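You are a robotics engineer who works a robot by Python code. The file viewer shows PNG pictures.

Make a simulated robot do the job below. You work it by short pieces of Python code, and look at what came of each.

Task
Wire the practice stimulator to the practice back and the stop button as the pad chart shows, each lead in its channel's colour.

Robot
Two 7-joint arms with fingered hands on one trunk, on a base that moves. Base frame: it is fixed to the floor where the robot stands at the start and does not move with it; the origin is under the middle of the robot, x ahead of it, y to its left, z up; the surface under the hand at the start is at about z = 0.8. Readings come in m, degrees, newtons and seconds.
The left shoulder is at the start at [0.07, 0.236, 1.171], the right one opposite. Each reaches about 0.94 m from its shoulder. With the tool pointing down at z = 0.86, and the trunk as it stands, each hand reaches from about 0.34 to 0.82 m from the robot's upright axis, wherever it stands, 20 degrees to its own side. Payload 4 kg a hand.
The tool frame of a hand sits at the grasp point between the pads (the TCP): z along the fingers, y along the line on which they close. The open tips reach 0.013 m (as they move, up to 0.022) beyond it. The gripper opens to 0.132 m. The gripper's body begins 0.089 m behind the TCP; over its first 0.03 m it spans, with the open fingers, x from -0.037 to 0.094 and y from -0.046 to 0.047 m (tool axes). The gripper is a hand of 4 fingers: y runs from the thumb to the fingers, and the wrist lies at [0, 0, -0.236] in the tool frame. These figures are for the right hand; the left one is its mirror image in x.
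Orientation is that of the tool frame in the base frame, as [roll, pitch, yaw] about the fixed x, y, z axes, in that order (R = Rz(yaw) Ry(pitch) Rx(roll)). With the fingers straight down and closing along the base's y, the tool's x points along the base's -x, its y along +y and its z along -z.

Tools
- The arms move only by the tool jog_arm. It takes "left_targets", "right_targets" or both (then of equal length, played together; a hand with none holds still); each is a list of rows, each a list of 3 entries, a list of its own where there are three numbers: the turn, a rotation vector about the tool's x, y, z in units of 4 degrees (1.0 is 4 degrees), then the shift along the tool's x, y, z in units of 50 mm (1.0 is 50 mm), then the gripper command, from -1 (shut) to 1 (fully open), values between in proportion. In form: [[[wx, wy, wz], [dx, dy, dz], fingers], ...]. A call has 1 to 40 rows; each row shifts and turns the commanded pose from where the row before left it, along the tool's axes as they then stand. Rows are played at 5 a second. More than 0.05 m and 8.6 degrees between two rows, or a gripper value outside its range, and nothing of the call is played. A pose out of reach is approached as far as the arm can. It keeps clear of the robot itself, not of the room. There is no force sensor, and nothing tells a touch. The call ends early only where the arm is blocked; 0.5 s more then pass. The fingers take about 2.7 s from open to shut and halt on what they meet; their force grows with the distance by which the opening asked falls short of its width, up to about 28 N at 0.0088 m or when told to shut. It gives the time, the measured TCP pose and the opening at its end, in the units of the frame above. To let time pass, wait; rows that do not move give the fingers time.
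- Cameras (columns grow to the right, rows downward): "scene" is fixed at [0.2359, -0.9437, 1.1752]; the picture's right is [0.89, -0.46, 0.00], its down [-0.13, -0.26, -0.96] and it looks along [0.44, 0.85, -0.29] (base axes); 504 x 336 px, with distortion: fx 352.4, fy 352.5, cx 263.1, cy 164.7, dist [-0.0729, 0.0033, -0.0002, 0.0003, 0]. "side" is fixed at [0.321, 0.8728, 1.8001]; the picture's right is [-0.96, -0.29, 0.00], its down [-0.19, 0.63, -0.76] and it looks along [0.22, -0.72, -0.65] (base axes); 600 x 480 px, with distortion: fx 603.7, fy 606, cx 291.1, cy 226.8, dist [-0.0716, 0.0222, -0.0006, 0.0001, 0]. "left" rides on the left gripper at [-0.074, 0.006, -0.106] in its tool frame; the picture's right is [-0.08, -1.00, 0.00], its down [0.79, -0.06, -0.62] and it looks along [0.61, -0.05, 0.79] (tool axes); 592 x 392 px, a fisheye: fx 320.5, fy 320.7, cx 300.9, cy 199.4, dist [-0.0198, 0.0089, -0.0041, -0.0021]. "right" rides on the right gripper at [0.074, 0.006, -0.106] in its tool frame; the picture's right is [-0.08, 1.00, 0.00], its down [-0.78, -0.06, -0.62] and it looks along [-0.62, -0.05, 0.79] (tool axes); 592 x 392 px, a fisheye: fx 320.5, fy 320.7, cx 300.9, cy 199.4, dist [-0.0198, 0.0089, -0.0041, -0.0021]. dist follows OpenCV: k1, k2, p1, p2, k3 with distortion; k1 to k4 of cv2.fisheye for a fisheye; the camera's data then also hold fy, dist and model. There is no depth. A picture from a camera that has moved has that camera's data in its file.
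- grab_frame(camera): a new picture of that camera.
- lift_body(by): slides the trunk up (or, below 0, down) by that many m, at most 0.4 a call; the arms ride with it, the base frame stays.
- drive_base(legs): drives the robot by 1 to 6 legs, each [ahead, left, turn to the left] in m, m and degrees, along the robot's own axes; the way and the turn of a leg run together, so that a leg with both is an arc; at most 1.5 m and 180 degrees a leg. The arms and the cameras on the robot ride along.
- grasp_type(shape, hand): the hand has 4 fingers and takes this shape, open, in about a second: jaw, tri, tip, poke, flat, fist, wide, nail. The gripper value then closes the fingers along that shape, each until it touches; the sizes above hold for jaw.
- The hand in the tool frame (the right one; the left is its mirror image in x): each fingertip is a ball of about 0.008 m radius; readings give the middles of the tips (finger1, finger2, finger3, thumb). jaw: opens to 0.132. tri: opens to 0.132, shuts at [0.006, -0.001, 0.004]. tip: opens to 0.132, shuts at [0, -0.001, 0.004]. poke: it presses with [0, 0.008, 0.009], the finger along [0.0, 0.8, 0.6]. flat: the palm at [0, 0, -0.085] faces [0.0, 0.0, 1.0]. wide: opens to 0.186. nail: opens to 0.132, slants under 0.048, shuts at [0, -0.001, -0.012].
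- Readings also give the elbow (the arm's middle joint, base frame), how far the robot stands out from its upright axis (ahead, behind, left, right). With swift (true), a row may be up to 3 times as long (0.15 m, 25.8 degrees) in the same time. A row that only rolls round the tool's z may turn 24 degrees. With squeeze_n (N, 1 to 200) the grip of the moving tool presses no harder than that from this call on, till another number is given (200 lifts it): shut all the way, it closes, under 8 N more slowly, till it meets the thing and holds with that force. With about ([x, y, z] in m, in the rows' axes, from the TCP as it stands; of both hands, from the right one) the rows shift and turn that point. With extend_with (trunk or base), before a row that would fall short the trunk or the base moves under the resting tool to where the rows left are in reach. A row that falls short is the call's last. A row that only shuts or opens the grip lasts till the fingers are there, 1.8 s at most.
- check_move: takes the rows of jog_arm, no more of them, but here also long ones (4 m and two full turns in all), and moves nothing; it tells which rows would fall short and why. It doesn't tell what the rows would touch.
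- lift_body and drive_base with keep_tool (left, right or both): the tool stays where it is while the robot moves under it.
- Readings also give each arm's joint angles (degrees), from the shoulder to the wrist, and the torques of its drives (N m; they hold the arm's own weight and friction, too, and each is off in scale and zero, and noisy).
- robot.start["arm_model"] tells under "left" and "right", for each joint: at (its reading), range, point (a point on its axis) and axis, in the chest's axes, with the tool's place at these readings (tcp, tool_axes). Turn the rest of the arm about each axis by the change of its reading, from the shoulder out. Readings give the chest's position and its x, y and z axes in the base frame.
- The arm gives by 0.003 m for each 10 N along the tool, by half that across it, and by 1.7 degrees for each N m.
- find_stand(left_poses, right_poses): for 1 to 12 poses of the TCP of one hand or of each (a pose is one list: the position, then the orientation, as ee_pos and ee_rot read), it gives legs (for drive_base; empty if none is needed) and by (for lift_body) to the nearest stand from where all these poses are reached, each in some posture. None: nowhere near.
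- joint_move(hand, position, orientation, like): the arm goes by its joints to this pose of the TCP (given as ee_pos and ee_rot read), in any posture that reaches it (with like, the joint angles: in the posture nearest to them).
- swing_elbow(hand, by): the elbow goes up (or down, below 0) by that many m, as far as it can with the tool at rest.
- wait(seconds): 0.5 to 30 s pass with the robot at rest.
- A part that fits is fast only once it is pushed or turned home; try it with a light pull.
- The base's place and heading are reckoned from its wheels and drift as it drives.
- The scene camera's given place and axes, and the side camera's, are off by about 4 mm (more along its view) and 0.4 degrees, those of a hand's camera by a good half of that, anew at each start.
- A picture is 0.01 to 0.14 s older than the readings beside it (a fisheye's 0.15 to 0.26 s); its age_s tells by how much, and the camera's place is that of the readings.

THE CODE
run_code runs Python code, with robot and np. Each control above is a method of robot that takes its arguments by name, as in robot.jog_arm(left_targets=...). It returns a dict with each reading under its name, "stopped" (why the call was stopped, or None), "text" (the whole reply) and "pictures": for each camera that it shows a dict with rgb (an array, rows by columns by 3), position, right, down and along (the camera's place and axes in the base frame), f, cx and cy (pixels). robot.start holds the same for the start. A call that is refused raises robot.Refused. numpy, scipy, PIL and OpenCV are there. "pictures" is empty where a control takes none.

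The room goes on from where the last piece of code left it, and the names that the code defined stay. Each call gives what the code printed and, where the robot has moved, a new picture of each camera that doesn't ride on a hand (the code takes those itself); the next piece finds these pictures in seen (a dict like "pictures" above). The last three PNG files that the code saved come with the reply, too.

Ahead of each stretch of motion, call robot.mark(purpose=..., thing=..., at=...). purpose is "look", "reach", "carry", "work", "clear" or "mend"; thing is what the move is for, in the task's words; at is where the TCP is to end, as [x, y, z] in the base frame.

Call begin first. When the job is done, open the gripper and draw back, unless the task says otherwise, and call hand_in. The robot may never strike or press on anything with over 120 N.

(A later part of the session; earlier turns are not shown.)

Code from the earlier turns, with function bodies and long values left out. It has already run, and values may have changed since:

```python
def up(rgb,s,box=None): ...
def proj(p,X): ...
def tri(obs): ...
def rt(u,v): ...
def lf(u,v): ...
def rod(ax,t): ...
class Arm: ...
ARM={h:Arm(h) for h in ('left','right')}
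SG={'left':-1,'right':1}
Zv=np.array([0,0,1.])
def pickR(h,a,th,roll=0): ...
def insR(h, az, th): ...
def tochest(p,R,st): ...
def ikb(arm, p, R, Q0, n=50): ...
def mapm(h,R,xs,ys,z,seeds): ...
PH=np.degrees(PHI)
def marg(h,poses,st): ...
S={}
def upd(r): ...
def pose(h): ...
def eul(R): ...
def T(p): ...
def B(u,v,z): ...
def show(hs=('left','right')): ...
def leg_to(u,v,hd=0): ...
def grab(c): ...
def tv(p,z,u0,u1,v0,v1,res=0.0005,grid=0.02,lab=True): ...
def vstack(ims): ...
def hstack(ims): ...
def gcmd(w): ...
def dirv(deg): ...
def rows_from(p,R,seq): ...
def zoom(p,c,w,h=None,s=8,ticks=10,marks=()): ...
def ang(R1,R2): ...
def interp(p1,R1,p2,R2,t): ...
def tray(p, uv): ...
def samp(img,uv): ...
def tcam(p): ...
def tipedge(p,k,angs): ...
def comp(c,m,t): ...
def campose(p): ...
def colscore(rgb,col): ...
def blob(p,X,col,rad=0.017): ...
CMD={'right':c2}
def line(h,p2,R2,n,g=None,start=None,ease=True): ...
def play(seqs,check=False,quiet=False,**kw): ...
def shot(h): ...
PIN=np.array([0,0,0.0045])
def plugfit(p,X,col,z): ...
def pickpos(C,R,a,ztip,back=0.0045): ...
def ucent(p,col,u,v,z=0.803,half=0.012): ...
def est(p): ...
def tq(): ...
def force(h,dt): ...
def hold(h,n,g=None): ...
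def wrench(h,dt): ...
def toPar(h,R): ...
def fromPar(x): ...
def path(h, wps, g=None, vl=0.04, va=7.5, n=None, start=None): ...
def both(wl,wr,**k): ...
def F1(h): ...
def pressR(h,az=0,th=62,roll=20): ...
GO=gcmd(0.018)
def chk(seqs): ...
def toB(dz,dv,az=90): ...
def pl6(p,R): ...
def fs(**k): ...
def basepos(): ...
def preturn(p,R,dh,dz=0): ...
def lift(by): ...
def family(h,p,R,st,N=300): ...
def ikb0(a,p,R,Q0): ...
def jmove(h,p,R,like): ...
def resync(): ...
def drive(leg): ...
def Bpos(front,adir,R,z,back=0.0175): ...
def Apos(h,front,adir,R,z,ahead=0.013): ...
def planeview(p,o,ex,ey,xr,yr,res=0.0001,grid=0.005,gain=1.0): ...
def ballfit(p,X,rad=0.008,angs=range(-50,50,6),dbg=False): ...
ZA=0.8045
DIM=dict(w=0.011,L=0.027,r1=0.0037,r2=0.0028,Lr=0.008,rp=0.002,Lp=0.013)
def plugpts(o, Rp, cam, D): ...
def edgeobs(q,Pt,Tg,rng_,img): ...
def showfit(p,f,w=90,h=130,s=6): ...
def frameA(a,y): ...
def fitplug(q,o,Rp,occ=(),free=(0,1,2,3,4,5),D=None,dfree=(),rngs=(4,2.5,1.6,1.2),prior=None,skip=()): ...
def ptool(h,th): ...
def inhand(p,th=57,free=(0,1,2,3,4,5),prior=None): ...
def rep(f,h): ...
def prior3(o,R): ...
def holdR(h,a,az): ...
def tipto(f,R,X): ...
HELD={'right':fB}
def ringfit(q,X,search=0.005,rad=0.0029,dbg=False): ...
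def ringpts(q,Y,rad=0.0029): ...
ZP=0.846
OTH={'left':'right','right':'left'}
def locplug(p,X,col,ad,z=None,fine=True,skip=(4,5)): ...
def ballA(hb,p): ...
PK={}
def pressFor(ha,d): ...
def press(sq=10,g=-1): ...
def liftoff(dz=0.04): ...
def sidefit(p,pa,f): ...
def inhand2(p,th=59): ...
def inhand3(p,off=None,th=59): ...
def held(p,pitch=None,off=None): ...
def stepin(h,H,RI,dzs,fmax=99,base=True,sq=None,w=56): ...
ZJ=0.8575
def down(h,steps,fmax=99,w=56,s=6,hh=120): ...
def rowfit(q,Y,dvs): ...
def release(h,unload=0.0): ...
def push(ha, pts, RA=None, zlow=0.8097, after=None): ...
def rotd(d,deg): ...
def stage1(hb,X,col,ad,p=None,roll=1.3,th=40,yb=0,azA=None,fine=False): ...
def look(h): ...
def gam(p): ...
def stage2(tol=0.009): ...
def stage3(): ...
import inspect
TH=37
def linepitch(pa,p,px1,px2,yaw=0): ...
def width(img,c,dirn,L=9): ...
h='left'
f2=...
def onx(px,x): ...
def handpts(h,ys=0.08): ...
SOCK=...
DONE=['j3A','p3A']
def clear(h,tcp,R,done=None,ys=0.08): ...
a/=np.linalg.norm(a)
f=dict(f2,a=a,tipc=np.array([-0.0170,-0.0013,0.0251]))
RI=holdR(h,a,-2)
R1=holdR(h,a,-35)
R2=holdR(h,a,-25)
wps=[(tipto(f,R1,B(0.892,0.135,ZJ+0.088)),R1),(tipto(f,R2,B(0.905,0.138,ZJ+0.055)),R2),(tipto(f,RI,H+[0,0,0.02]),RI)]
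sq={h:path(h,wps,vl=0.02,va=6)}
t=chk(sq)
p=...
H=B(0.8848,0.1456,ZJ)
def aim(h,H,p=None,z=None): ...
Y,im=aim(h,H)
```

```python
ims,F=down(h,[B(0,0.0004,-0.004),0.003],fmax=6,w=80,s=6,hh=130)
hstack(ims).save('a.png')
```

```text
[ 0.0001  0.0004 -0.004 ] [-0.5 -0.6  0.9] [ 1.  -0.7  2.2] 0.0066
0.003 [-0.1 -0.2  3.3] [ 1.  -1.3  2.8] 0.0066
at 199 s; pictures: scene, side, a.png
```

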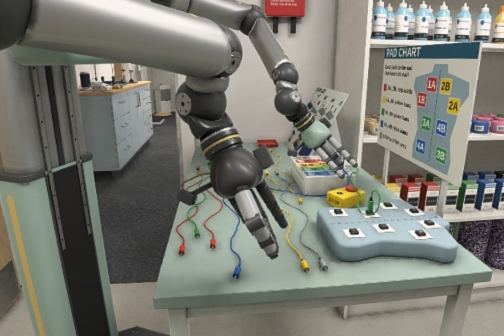

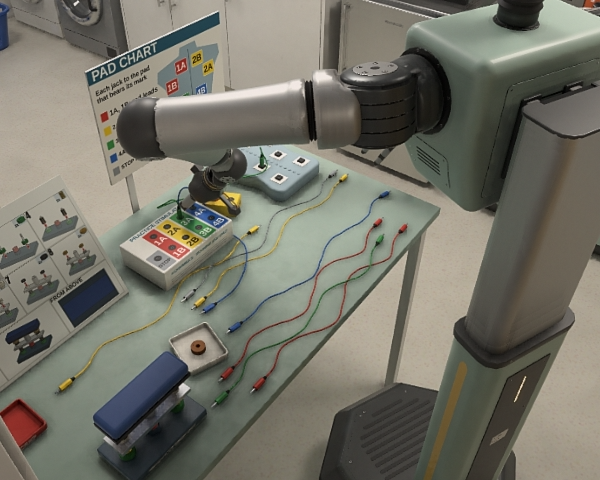

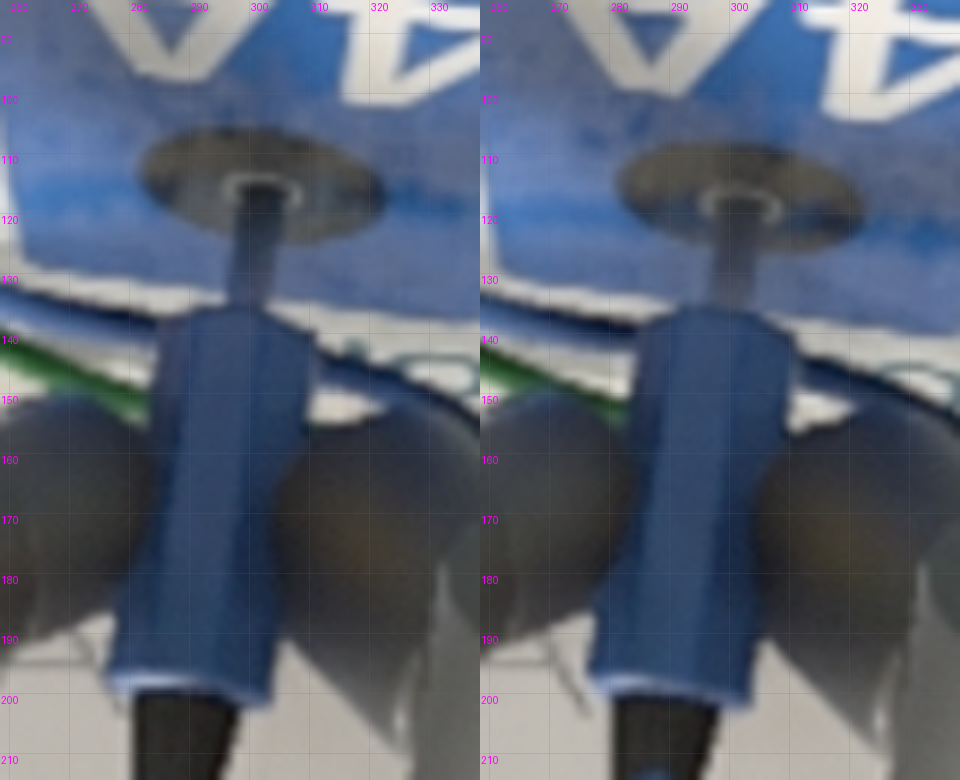

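```python
ims,F=down(h,[0.008,0.006,0.003],fmax=14,w=80,s=6,hh=130)
hstack(ims).save('a.png')
```

```text
0.008 [-2.4  1.2  9.5] [ 1.5 -1.6  5.4] 0.0067
0.006 [-3.   0.4 11.2] [ 1.6 -0.4  6.2] 0.007
0.003 [-3.7  3.1 18.7] [ 1.2 -0.4  8.5] 0.0071
at 201 s; pictures: scene, side, a.png
```

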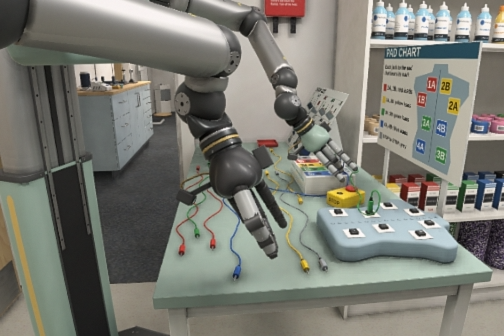

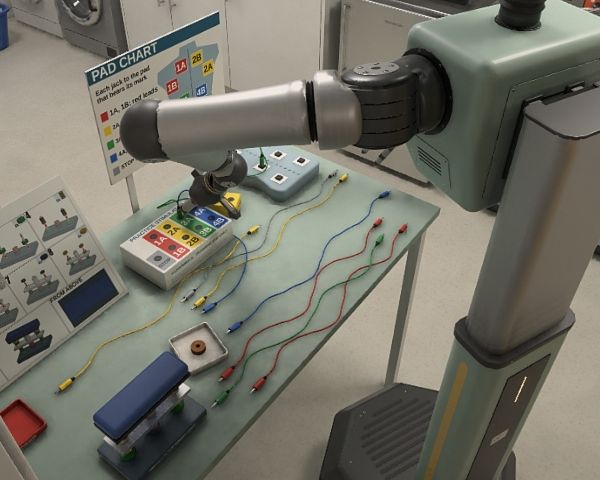

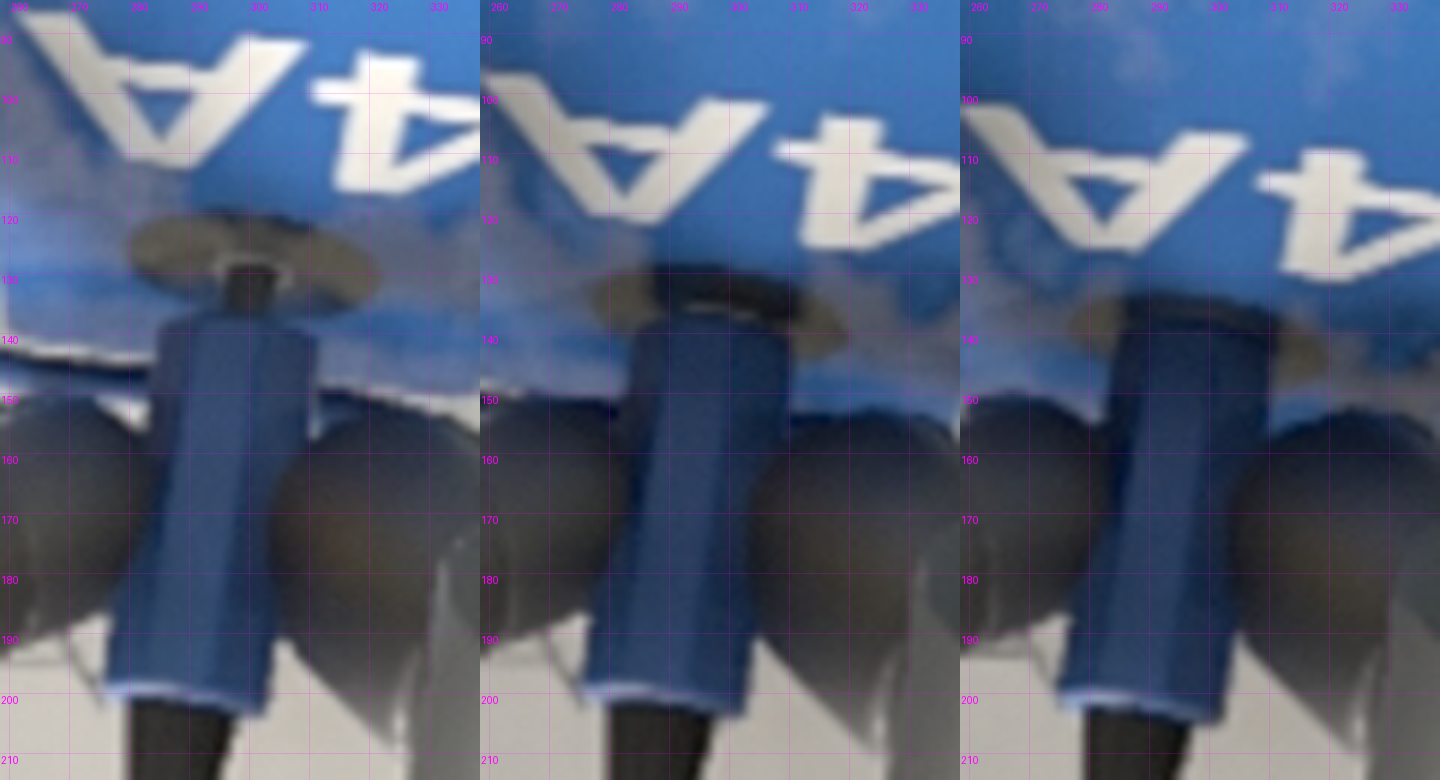

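```python
ims,F=down(h,[-0.0125],w=80,s=6,hh=130)
if F[2]<-3:
    PK['name']='blue lead plug in jack 4A';p=release(h,-0.002);ims.append(zoom(gam(p),(299,110),200,200,4,20));DONE.append('j4A')
hstack(ims).save('a.png')
```

```text
-0.0125 [ 1.3 -2.7 -8.8] [ 0.6 -0.2 -1.2] 0.0067
at 204 s; pictures: scene, side, a.png
```

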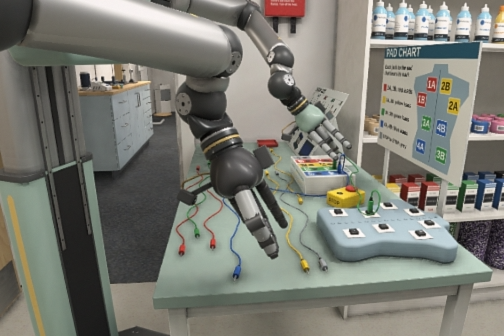

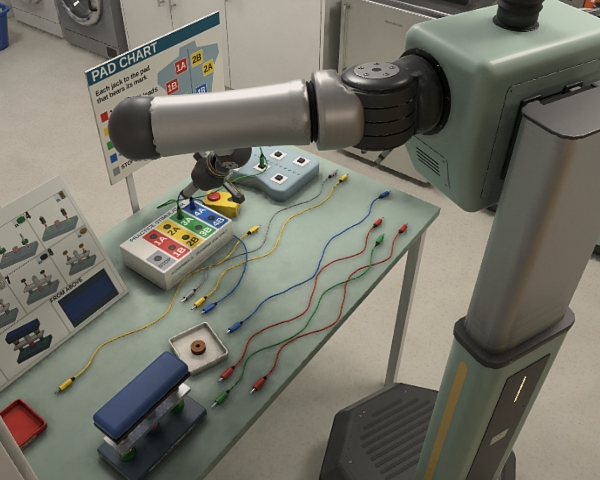

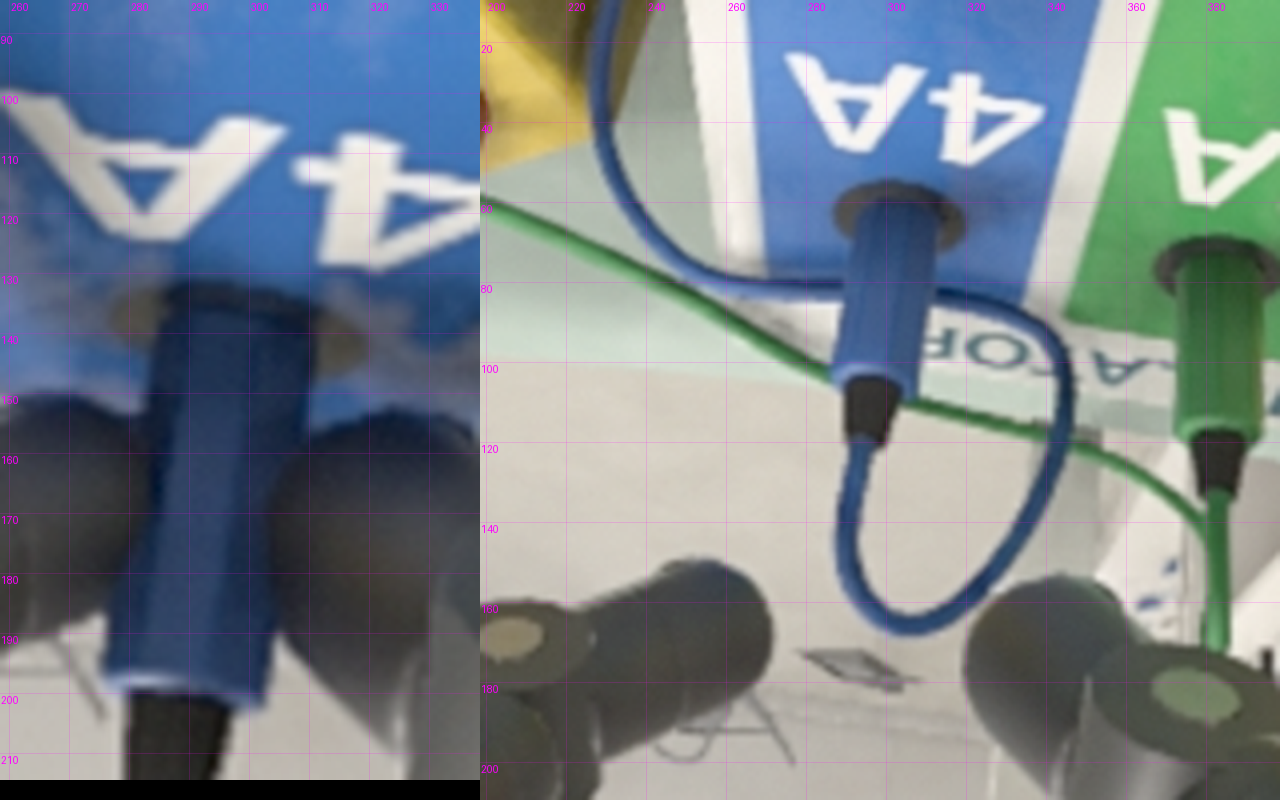

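```python
sd=seen['side'];tv(sd,0.803,0.42,0.95,-0.32,0.72,0.0007,0.05).save('a.png')
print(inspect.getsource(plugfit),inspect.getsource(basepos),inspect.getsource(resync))
print(T(basepos()[0]),basepos()[1]-PH,S['left_joint angles'],S['right_joint angles'])
for nm,X,c in[('b1L',B(0.656,0.338,ZA),'b'),('y1L',B(0.690,0.337,ZA),'y')]:
    C,a_,sz=plugfit(sd,X,c,ZA);print(nm,T(C),a_,sz)
```

```text
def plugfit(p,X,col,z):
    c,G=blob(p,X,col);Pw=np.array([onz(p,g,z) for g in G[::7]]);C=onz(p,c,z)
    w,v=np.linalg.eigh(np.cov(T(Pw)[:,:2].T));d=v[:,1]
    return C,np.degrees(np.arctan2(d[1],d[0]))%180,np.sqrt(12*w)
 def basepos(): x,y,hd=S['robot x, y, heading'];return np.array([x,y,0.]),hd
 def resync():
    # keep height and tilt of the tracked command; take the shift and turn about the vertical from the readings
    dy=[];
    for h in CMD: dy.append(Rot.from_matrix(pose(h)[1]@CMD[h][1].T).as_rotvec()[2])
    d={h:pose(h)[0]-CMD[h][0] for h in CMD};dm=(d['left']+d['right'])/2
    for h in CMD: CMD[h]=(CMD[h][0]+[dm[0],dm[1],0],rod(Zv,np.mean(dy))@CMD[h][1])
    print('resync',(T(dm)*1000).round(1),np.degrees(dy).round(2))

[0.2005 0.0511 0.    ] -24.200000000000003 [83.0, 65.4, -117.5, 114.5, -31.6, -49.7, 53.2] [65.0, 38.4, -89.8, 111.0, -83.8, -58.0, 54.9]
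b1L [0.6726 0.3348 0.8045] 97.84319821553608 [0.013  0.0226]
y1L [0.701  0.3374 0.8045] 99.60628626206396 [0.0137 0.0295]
at 204 s; pictures: a.png
```

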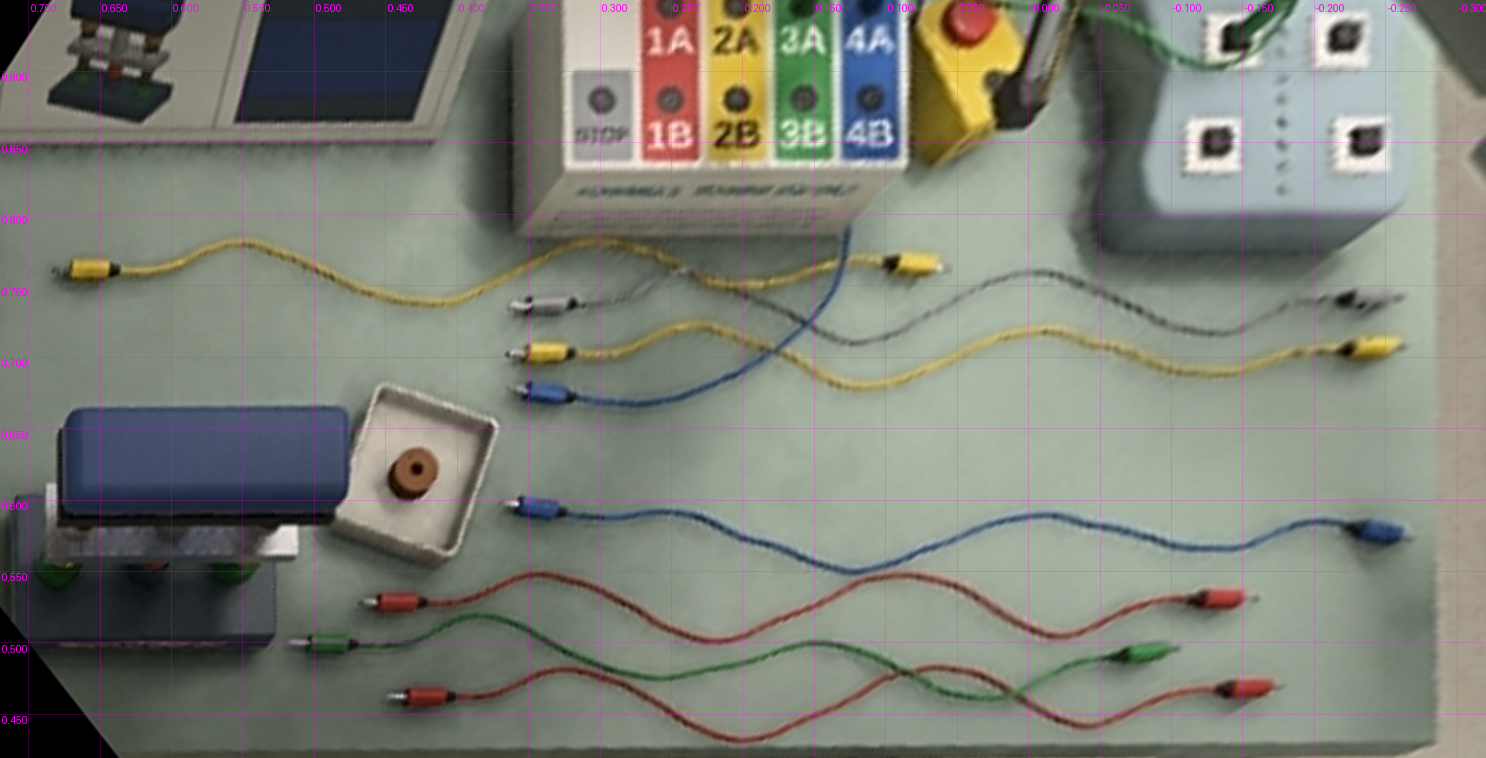

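```python
LIKEB=[39,24,-69,97,-40,-33,143]
def planstand(hb,X,d,dh,zb=0.93,za=0.94,th=37,roll=2,azA=None):
    ha=OTH[hb];fr=X+d*0.0134;RB=pickR(hb,d,th,roll);RA=pressFor(ha,d) if azA is None else pressR(ha,azA)
    return preturn(Bpos(fr,d,RB,zb,0.018),RB,dh),preturn(Apos(ha,fr+d*0.02,d,RA,za),RA,dh)
X=B(0.662,0.335,ZA);d=dirv(84);dh=47
(pB,RB),(pA,RA)=planstand('right',X,d,dh)
print(T(pB),toPar('right',RB),T(pA),toPar('left',RA),T(CMD['left'][0]),toPar('left',CMD['left'][1]),toPar('right',CMD['right'][1]))
sq={'left':path('left',[(pA,RA)],g=GO)};print(len(sq['left']),chk(sq))
sr={'right':path('right',[(pB+[0,0,0.0],RB)],g=GO)};print(len(sr['right']),chk(sr))
print([T(pA+RA@x).round(3) for x in (F1('left'),PIN)])
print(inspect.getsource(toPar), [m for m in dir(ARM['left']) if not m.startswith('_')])
```

```text
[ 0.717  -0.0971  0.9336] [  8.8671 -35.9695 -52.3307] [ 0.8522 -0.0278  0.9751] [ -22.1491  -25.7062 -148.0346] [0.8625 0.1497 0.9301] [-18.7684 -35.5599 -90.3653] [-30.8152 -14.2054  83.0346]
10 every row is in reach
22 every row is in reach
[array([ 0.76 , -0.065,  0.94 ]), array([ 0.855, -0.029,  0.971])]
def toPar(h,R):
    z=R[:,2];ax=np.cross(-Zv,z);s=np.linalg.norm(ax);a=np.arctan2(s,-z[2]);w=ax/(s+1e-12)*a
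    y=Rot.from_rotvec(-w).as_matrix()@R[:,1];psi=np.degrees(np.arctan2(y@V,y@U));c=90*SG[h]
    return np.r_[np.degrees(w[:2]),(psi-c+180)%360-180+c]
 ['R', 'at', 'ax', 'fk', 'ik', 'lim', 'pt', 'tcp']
at 204 s; pictures: scene, side
```

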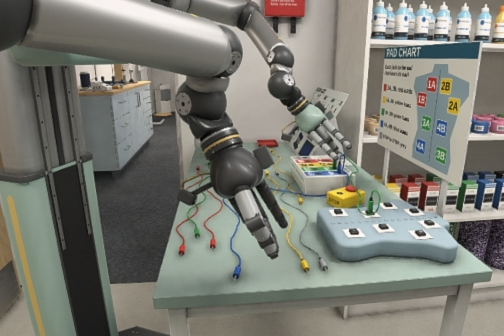

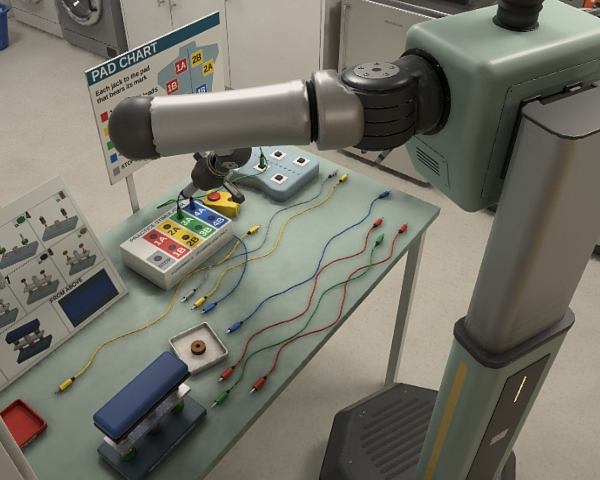

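```python
robot.mark(purpose='reach',thing='blue lead, free plug',at=B(0.662,0.33,0.815).round(3).tolist())
pl,Rl=CMD['left']
r=jmove('right',pB,RB,LIKEB)
sq={'left':path('left',[(pl+B(-0.01,-0.03,0.04),interp(pl,Rl,pA,RA,0.2)[1]),(pA,RA)],g=GO)}
r=play(sq)
if not r['stopped']:
    r=drive([0,0,dh]);print(r['stopped'])
    p=look('right');C,d2,f=locplug(p,X,'b',d,fine=False)
    q=est(p);hstack([up(gam(p)['rgb'],1.5),tv(q,0.804,0.56,0.82,0.2,0.44,0.0005,0.02)]).save('a.png')
```

```text
right jm err [ 1.  -0.2 -0.7] 0.2 [ 43.  22. -61.  99. -56. -38. 157.]
left err mm [ 0.5 -1.7  2.1] deg [0.32 0.25 0.28] w 0.0183 q [  93.   39. -115.  106.  -53.  -36.   27.]
resync [-3.   2.8  0.7] [0.17 0.04]
base [0.2002 0.0469 0.    ] 23.7
None
 plug [0.6615 0.3415 0.8045] dir 80.6 size [11.3 27.3] rms None
at 213 s; pictures: scene, side, a.png
```

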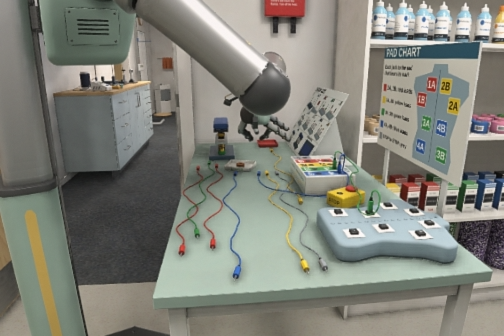

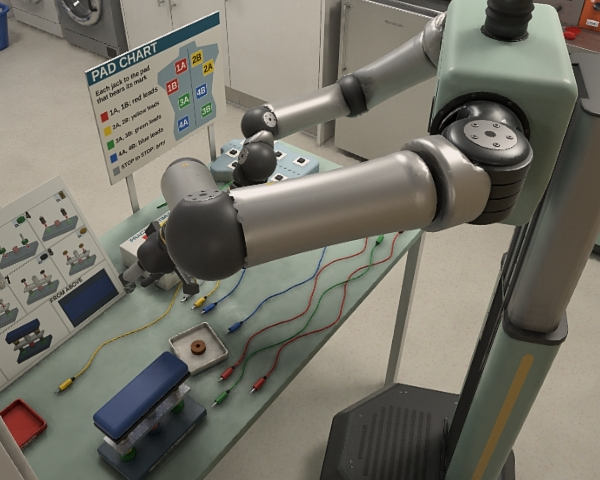

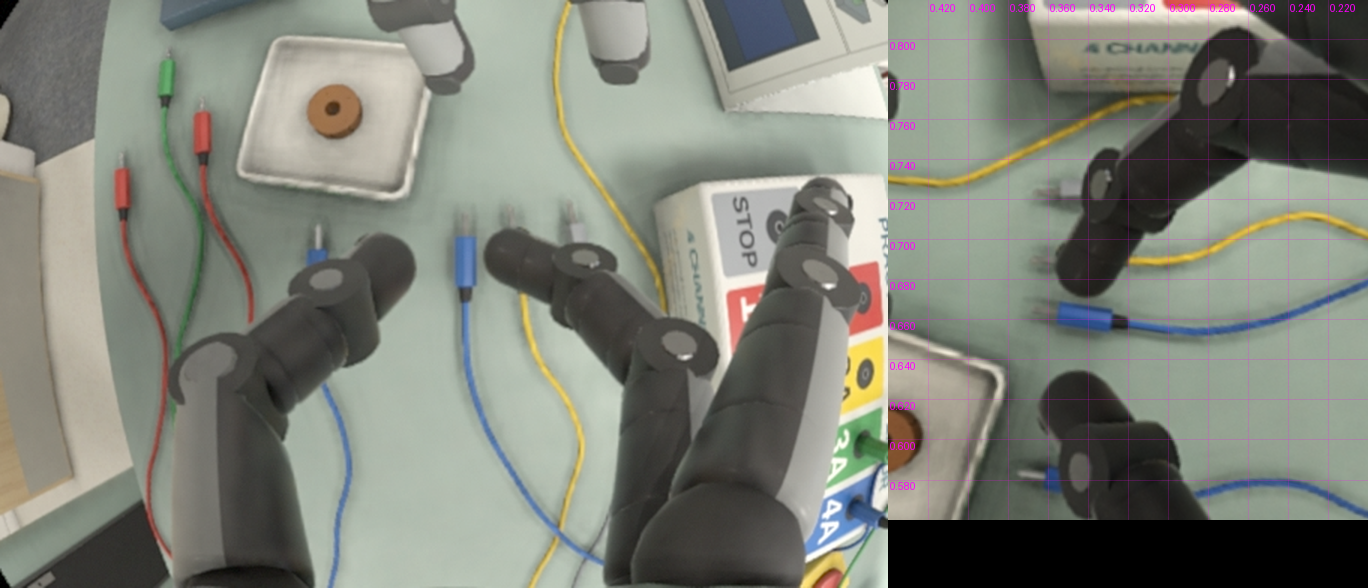

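```python
def approach(hb,X,col,ad,p=None,th=39,roll=1.8,**k):
    global TH
    TH=th;PK.pop('off',None)
    ok=stage1(hb,X,col,ad,p=p,roll=roll,th=th,**k)
    if ok and stage2(): stage3();return True
    return False
print(approach('right',C,'b',d2,p))
```

```text
plug [0.6616 0.3416 0.8045] dir 80.6 size [11.3 27.3] rms None
 plug [0.6626 0.3413 0.8045] dir 81.1 size [10.8 28.1] rms 0.61
 ball off mm [1.1 1.6]
 F [-0.7 -0.6  3.9] dz [np.float64(-0.2), np.float64(0.1)]
 plug [0.6635 0.3401 0.8045] dir 80.7 size [11.3 27.6] rms 0.36
 ball off mm [1.5 0.9]
 corr B [ 1.  -1.2 -0. ] A [ 0.6 -1.6 -0. ]
True
at 217 s; pictures: scene, side, a.png
```

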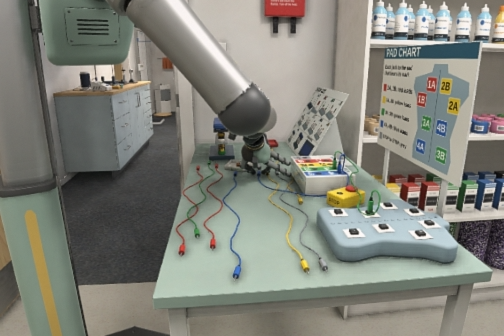

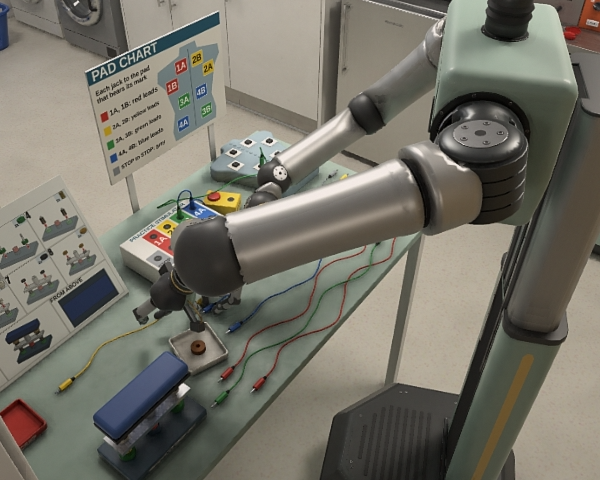

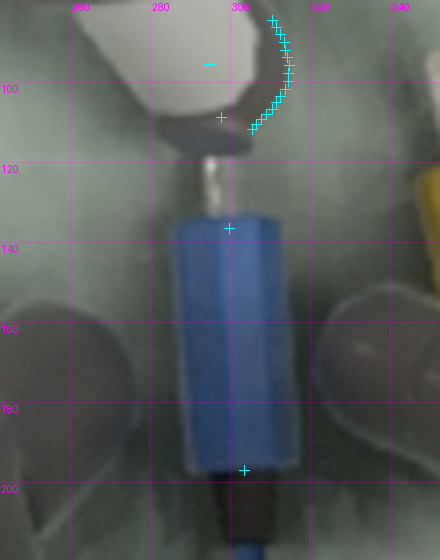

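```python
def pick(name,sq=18):
    hb,ha=PK['hb'],PK['ha'];p,f=press(sq);im0=showfit(p,f,90,130,5)
    if S[hb+'_grip_width']<0.0065 or f['rms']>0.6: im0.save('a.png');print('NOT lifted');return False
    robot.mark(purpose='carry',thing=name,at=(CMD[hb][0]+[0,0,0.04]).round(3).tolist());PK['name']=name
    im=liftoff();PK['pB']=look(hb);PK['pA']=look(ha)
    try: fA=sidefit(PK['pB'],PK['pA'],HELD[hb]);im2=showfit(PK['pA'],fA,90,90,7)
    except Exception as e: print(e);im2=im0
    im.save('a.png');hstack([im0,im2]).save('b.png');return True
pick('blue lead plug')
```

```text
left err mm [0.5 0.7 0.5] deg [ 0.21 -0.06 -0.21] w 0.0183 q [  80.   31. -122.   92.  -32.  -38.   12.]
right err mm [ 0.2 -0.   0.2] deg [-0.24 -0.46 -0.32] w 0.0083 q [ 35.  21. -68.  86. -31. -34. 138.]
[[0.0234, 0.0886, -0.0007], [0.0, 0.0106, 0.0053], [-0.0227, 0.0908, -0.0028], [0.0007, -0.0133, 0.0024]]
 s 21.4 off 0.2
pitch 66.0 yaw -2.9 pinch in plug frame mm [-16.9   2.2   3.3] tip [16.1 -2.4 31.1] rms 0.43 sd [1.1 0.4 1.1 0.8 1.3 0.5]
left err mm [ 0.4 -1.1  2.2] deg [ 0.16 -0.03 -0.13] w 0.0183 q [  88.   35. -118.  100.  -43.  -37.   19.]
right err mm [-0.5  0.4  1.2] deg [-0.41 -0.37 -0.24] w 0.0082 q [ 36.  22. -65.  92. -38. -38. 143.]
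[[0.0229, 0.0872, 0.0003], [0.0001, 0.0112, 0.0057], [-0.0229, 0.0776, 0.0041], [-0.0001, -0.0141, 0.0034]]
pitch 61.8 yaw -3.3 pinch in plug frame mm [-17.    1.6   3.5] tip [17.9 -2.5 30. ] rms 0.24 sd [0.6 0.2 0.7 1.  0.7 0.2]
pitch 58.0 yaw -1.7 pinch in plug frame mm [-19.6  -2.7  -3.7] tip [14.4 -3.5 35. ] rms 0.21 sd [0.1 0.1 1.7 0.4]
tipc [ 0.0152 -0.0026  0.0324]
side shift (np.float64(-7.5), np.float64(-7.0)) pitch 62.5 yaw -3.5 pinch in plug frame mm [-12.4   1.2   7. ] tip [18.5 -0.8 24.7] rms 0.49 sd [0.1 0.2 2.6 0.6]
at 221 s; pictures: scene, side, a.png, b.png
```

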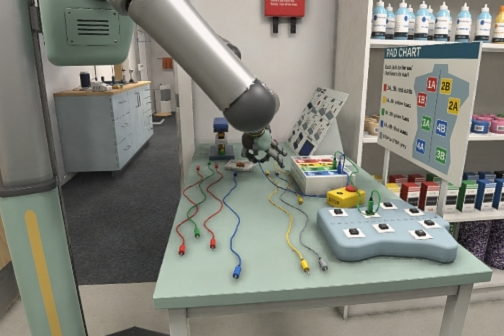

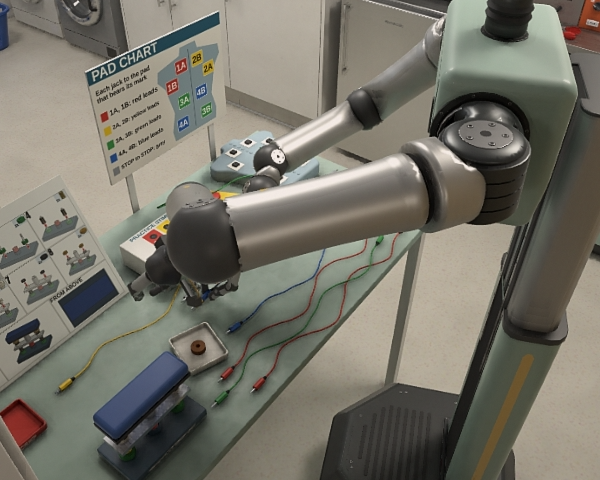

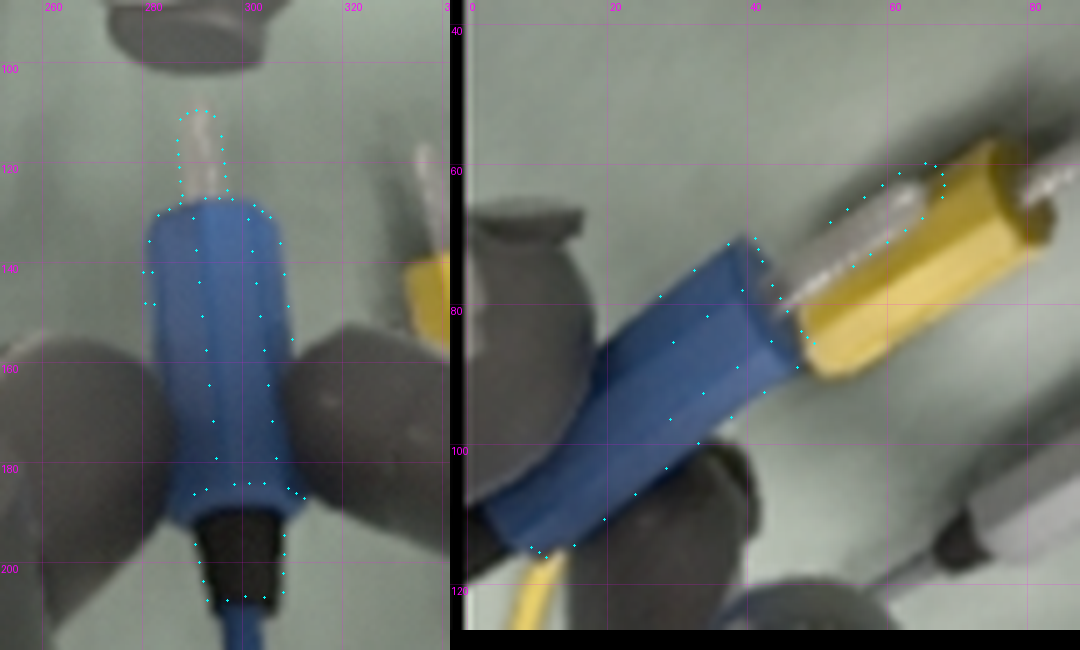

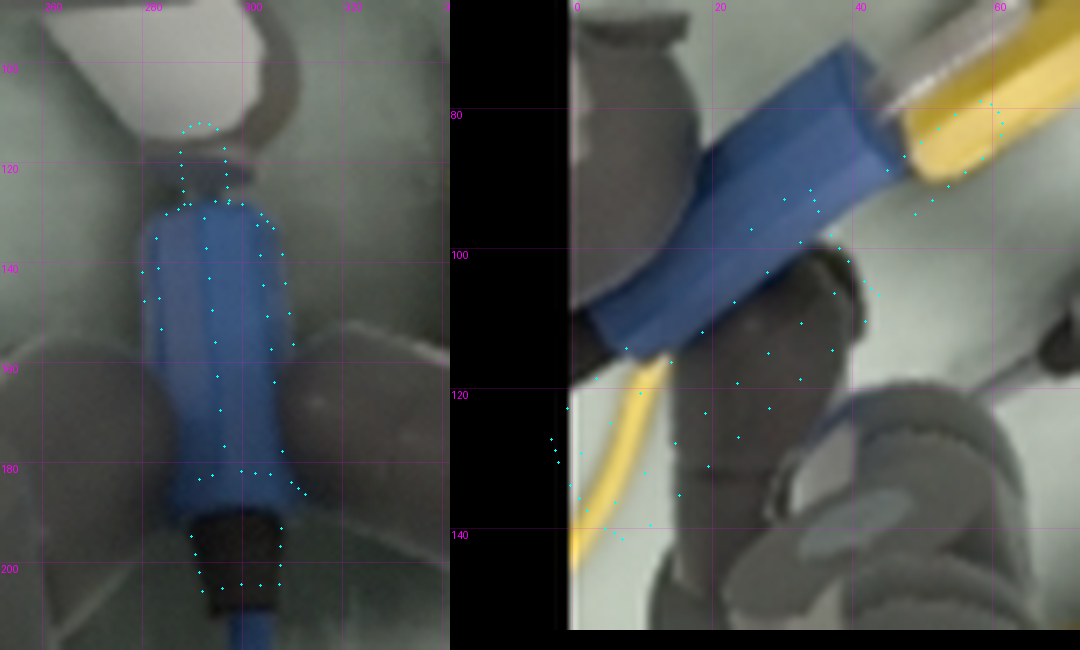

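```python
def avg(h,n=3):
    shot(h);ps=[shot(h) for i in range(n)];return dict(ps[-1],rgb=np.mean([x['rgb'].astype(float) for x in ps],0).round().astype(np.uint8))
OCC=lambda h:[(np.array([0.001*SG[h],0.012,0.005]),0.0088),(np.array([0.001*SG[h],-0.0135,0.004]),0.0108)]
def edgescore(q,f,occ):
    img=q['rgb'].astype(float);c=f['pts'].mean(0).astype(int);img=img/(img[max(c[1]-30,0):c[1]+30,max(c[0]-30,0):c[0]+30].mean()+10)
    Pt,Tg,vis,G=plugpts(f['o'],f['R'],q['position'],DIM);m=vis.copy();cam=q['position']
    for c,rad in occ:
        dr=(Pt-cam)/np.linalg.norm(Pt-cam,axis=1)[:,None];m&=np.linalg.norm(np.cross(dr,c-cam),axis=1)>rad
    uv=proj(q,Pt[m]);t=proj(q,Pt[m]+Tg[m]*1e-4)-uv;t/=np.linalg.norm(t,axis=1)[:,None];n=np.c_[-t[:,1],t[:,0]]
    g=np.linalg.norm(samp(img,uv+n)-samp(img,uv-n),axis=1);Gm=G[m]
    return float(np.mean([np.sqrt(g[Gm==k]).mean() for k in set(Gm)]))
def multifit(p,ths=(51,56,61),ss=(0.016,0.0185,0.021),verbose=True):
    h=p['h'];q=tcam(p);out=[]
    for th0 in ths:
        for s in ss:
            a=ptool(h,th0);f=fitplug(q,PIN+a*s,frameA(a,np.array([0,1.,0])),occ=OCC(h),rngs=(4,2.5,1.6,1.2));f['sc']=edgescore(q,f,OCC(h));out.append(f)
    out.sort(key=lambda f:-f['sc'])
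    if verbose:
        for f in out[:4]: print(round(f['sc'],3),end=' ');rep(f,h)
    return out[0]
pB=avg('right');f2=multifit(pB);showfit(pB,f2,90,130,7).save('a.png')
```

```text
0.668 pitch 42.3 yaw -2.6 pinch in plug frame mm [-20.5  -1.7  -6.9] tip [20.7 -2.4 32.9] rms 0.35 sd [0.2 0.2 0.5 0.9 1.  0.4]
0.62 pitch 57.3 yaw -4.2 pinch in plug frame mm [-15.6   2.2   5.3] tip [20.7 -2.8 26.2] rms 0.32 sd [0.5 0.2 0.7 1.  1.  0.3]
0.619 pitch 57.3 yaw -4.2 pinch in plug frame mm [-15.5   2.2   5.4] tip [20.7 -2.8 26.2] rms 0.33 sd [0.5 0.2 0.7 1.  1.  0.3]
0.616 pitch 62.3 yaw -3.3 pinch in plug frame mm [-16.6   1.7   4.1] tip [18.  -2.4 29.5] rms 0.28 sd [0.6 0.2 0.7 1.  0.7 0.2]
at 221 s; pictures: a.png
```

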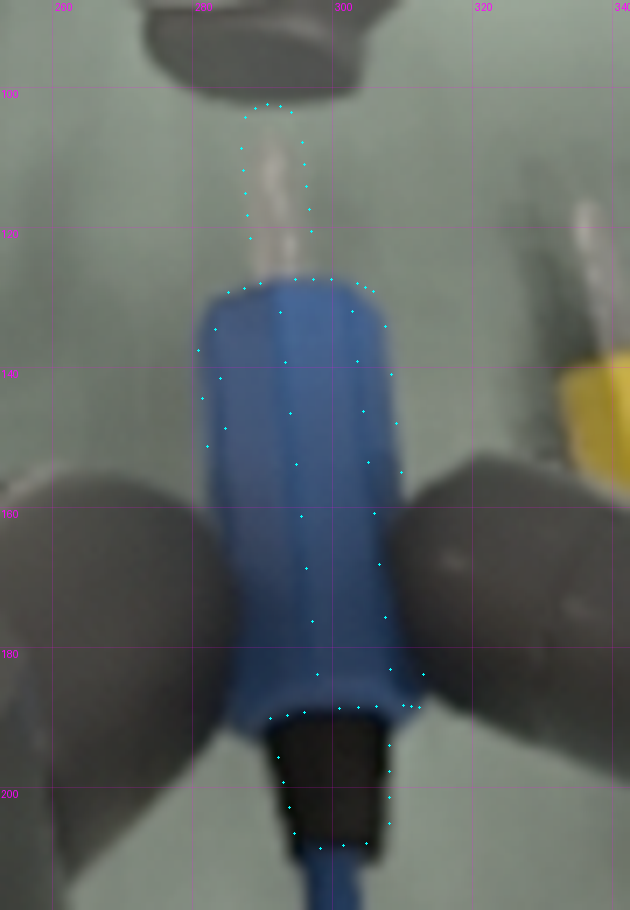

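```python
h='right';PK['pitch']=59;PK['off']=-0.0005;f=held(pB);HELD[h]=f
H=B(*SOCK['p4A'])+B(0,0.005,0)
for az in(10,25,35):
    R=holdR(h,f['a'],az);print(az,clear(h,tipto(f,R,H-[0,0,0.014]),R))
RI=holdR(h,f['a'],25);p0,R0=CMD[h];tg=tipto(f,RI,H+[0,0,0.035])
def Rk(t): return fromPar(toPar(h,R0)*(1-t)+toPar(h,RI)*t)
print(toPar(h,R0),toPar(h,RI))
wps=[(B(0.69,0.28,0.98),Rk(0.15)),(B(0.80,0.14,1.15),Rk(0.6)),(B(0.94,0.08,1.19),RI),(B(0.96,0.0,1.08),RI),(B(0.90,-0.025,0.975),RI),(tg+B(0.02,0.015,0.025),RI),(tg,RI)]
sq={h:path(h,wps,vl=0.045)};print(len(sq[h]),chk(sq))
```

```text
held tip [15.5 -2.6 31.3] mono pitch 62.4 yaw -3.3 px [291.2 114.1]
10 thumb 54(p3A) | f2 64(p3A) | spare_lo 101(BUTTON) | spare_hi 71(BUTTON) | cam 168(p3A)
25 thumb 51(p3A) | f2 67(p3A) | spare_lo 123(BUTTON) | spare_hi 89(BUTTON) | cam 163(p3A)
35 thumb 48(p3A) | f2 68(p3A) | spare_lo 137(BUTTON) | spare_hi 103(BUTTON) | cam 157(p3A)
[ 33.0448 -20.7792  -8.8036] [  5.4219 -30.6852 114.0765]
29 every row is in reach
at 221 s; pictures: scene, side
```

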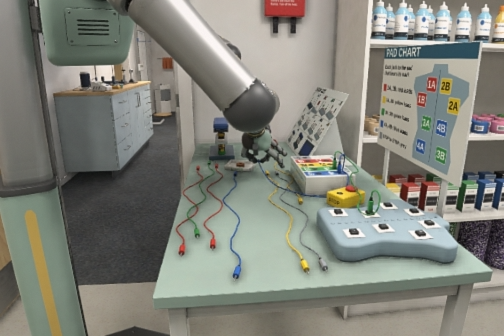

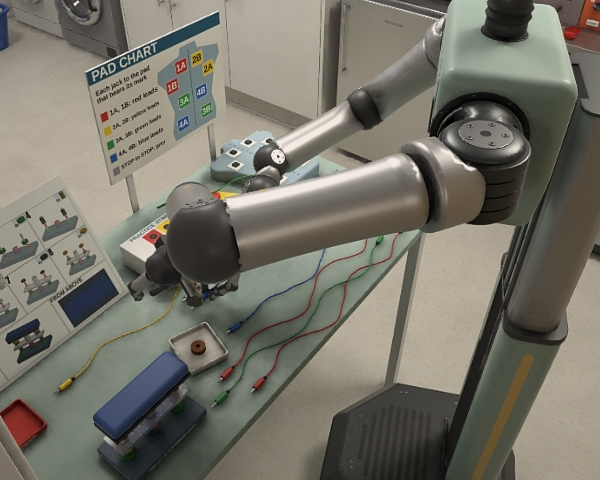

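```python
robot.mark(purpose='carry',thing='blue lead plug to pad 4A',at=tipto(f,RI,H+[0,0,-0.014]).round(3).tolist())
r=play(sq,squeeze_n=22);p=look(h);f=held(p);q=est(p)
Y,c=ringfit(q,H,0.012);print(T(Y),c)
up(gam(p)['rgb'],2).save('a.png')
zoom(gam(p),(299,130),200,200,5,20,marks=ringpts(q,Y)+[proj(tcam(p),f['tipc'])]).save('b.png')
```

```text
right err mm [ 2.  -0.3  0.7] deg [-0.02 -0.36 -0.02] w 0.0075 q [  74.   80. -108.  120.  -29.  -31.   22.]
 held tip [16.6 -2.9 33.1] mono pitch 52.9 yaw -3.2 px [290.5 110.7]
[ 0.8026 -0.0844  0.846 ] 0.8633350133895874
at 227 s; pictures: scene, side, a.png, b.png
```

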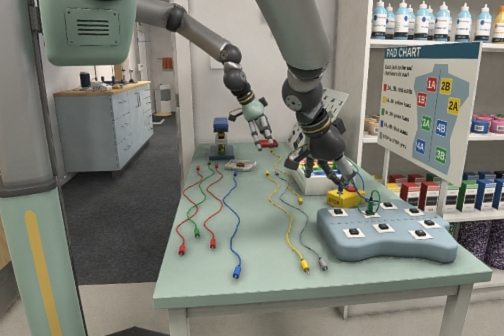

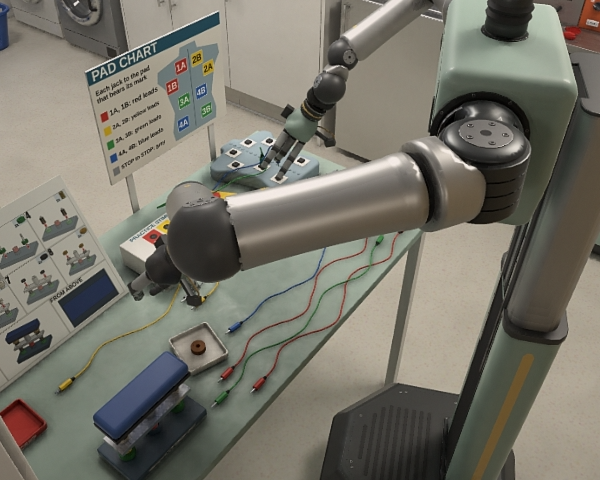

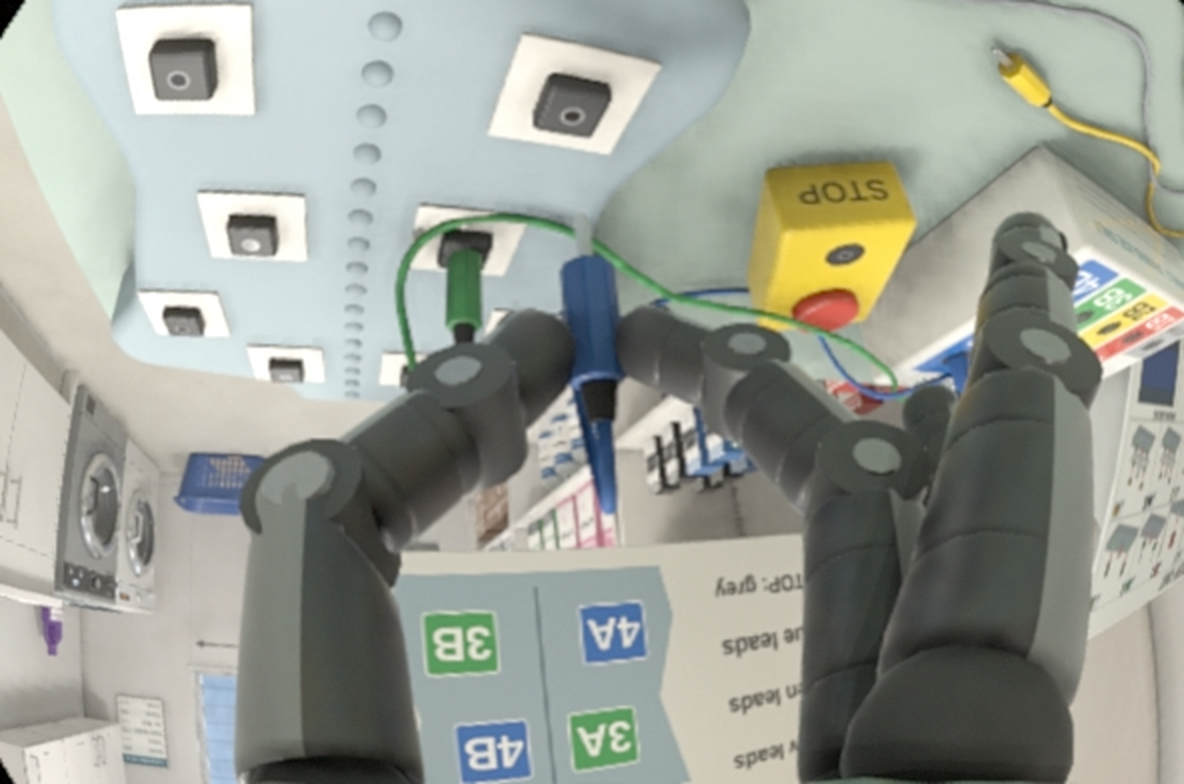

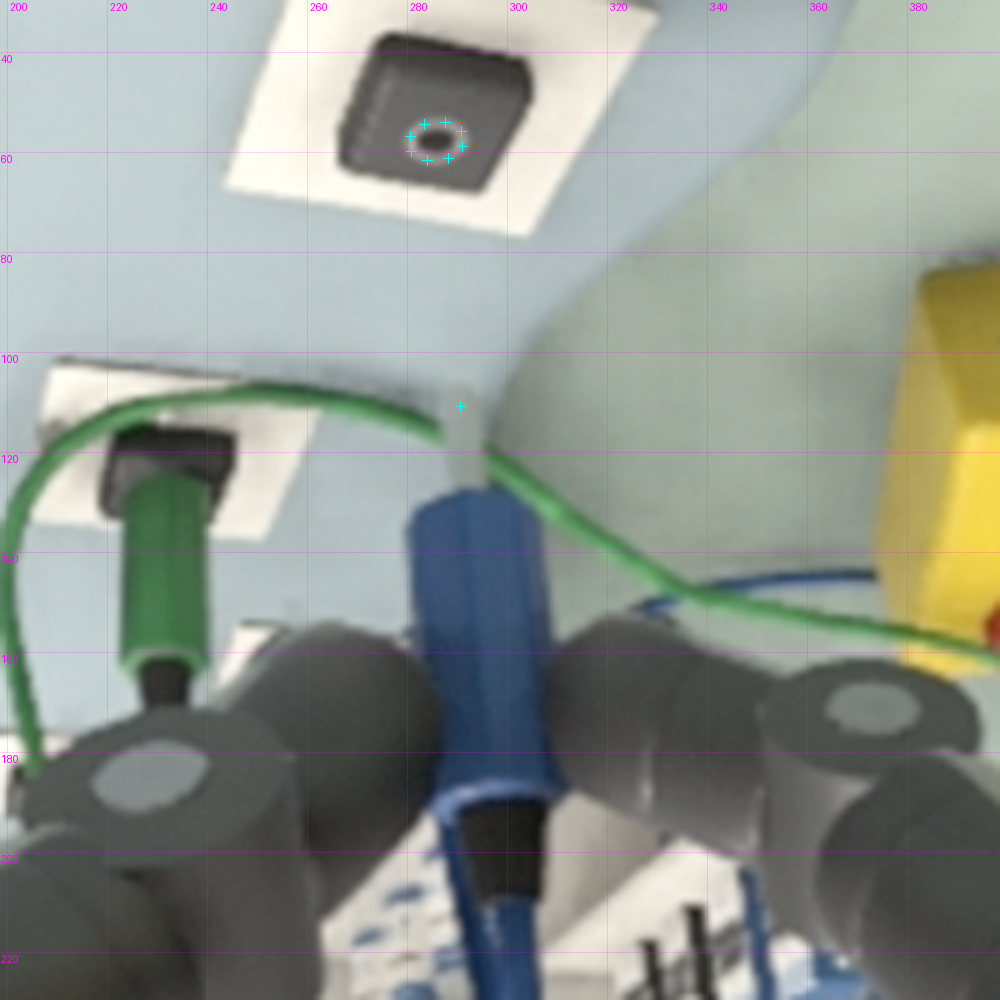

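```python
PK['pitch']=57;PK['off']=-0.001;f=held(p);HELD[h]=f;RI=holdR(h,f['a'],25)
H=Y+dirv(25)*0.001
robot.mark(purpose='work',thing='blue lead plug into pad 4A',at=tipto(f,RI,H+[0,0,-0.014]).round(3).tolist())
def hover(h,H,RI,dz=0.002):
    f=HELD[h];tg=tipto(f,RI,H+[0,0,dz]);n=max(2,int(np.ceil(np.linalg.norm(tg-CMD[h][0])/0.012))+1)
    r=play({h:line(h,tg,RI,n)},quiet=True);PK['tb']=tq()[h];return aim(h,H)
Y,im=hover(h,H,RI,0.0025);im.save('a.png')
```

```text
held tip [16.4 -0.6 31.6] mono pitch 60.4 yaw -0.3 px [295.4 111.9]
 ring [ 0.8041 -0.0845  0.846 ] 0.56 px [293.6 104.7] tip [ 0.8035 -0.084   0.8485] px [295.3 108.4] err [0.5 0.5 2. ]
at 229 s; pictures: scene, side, a.png
```

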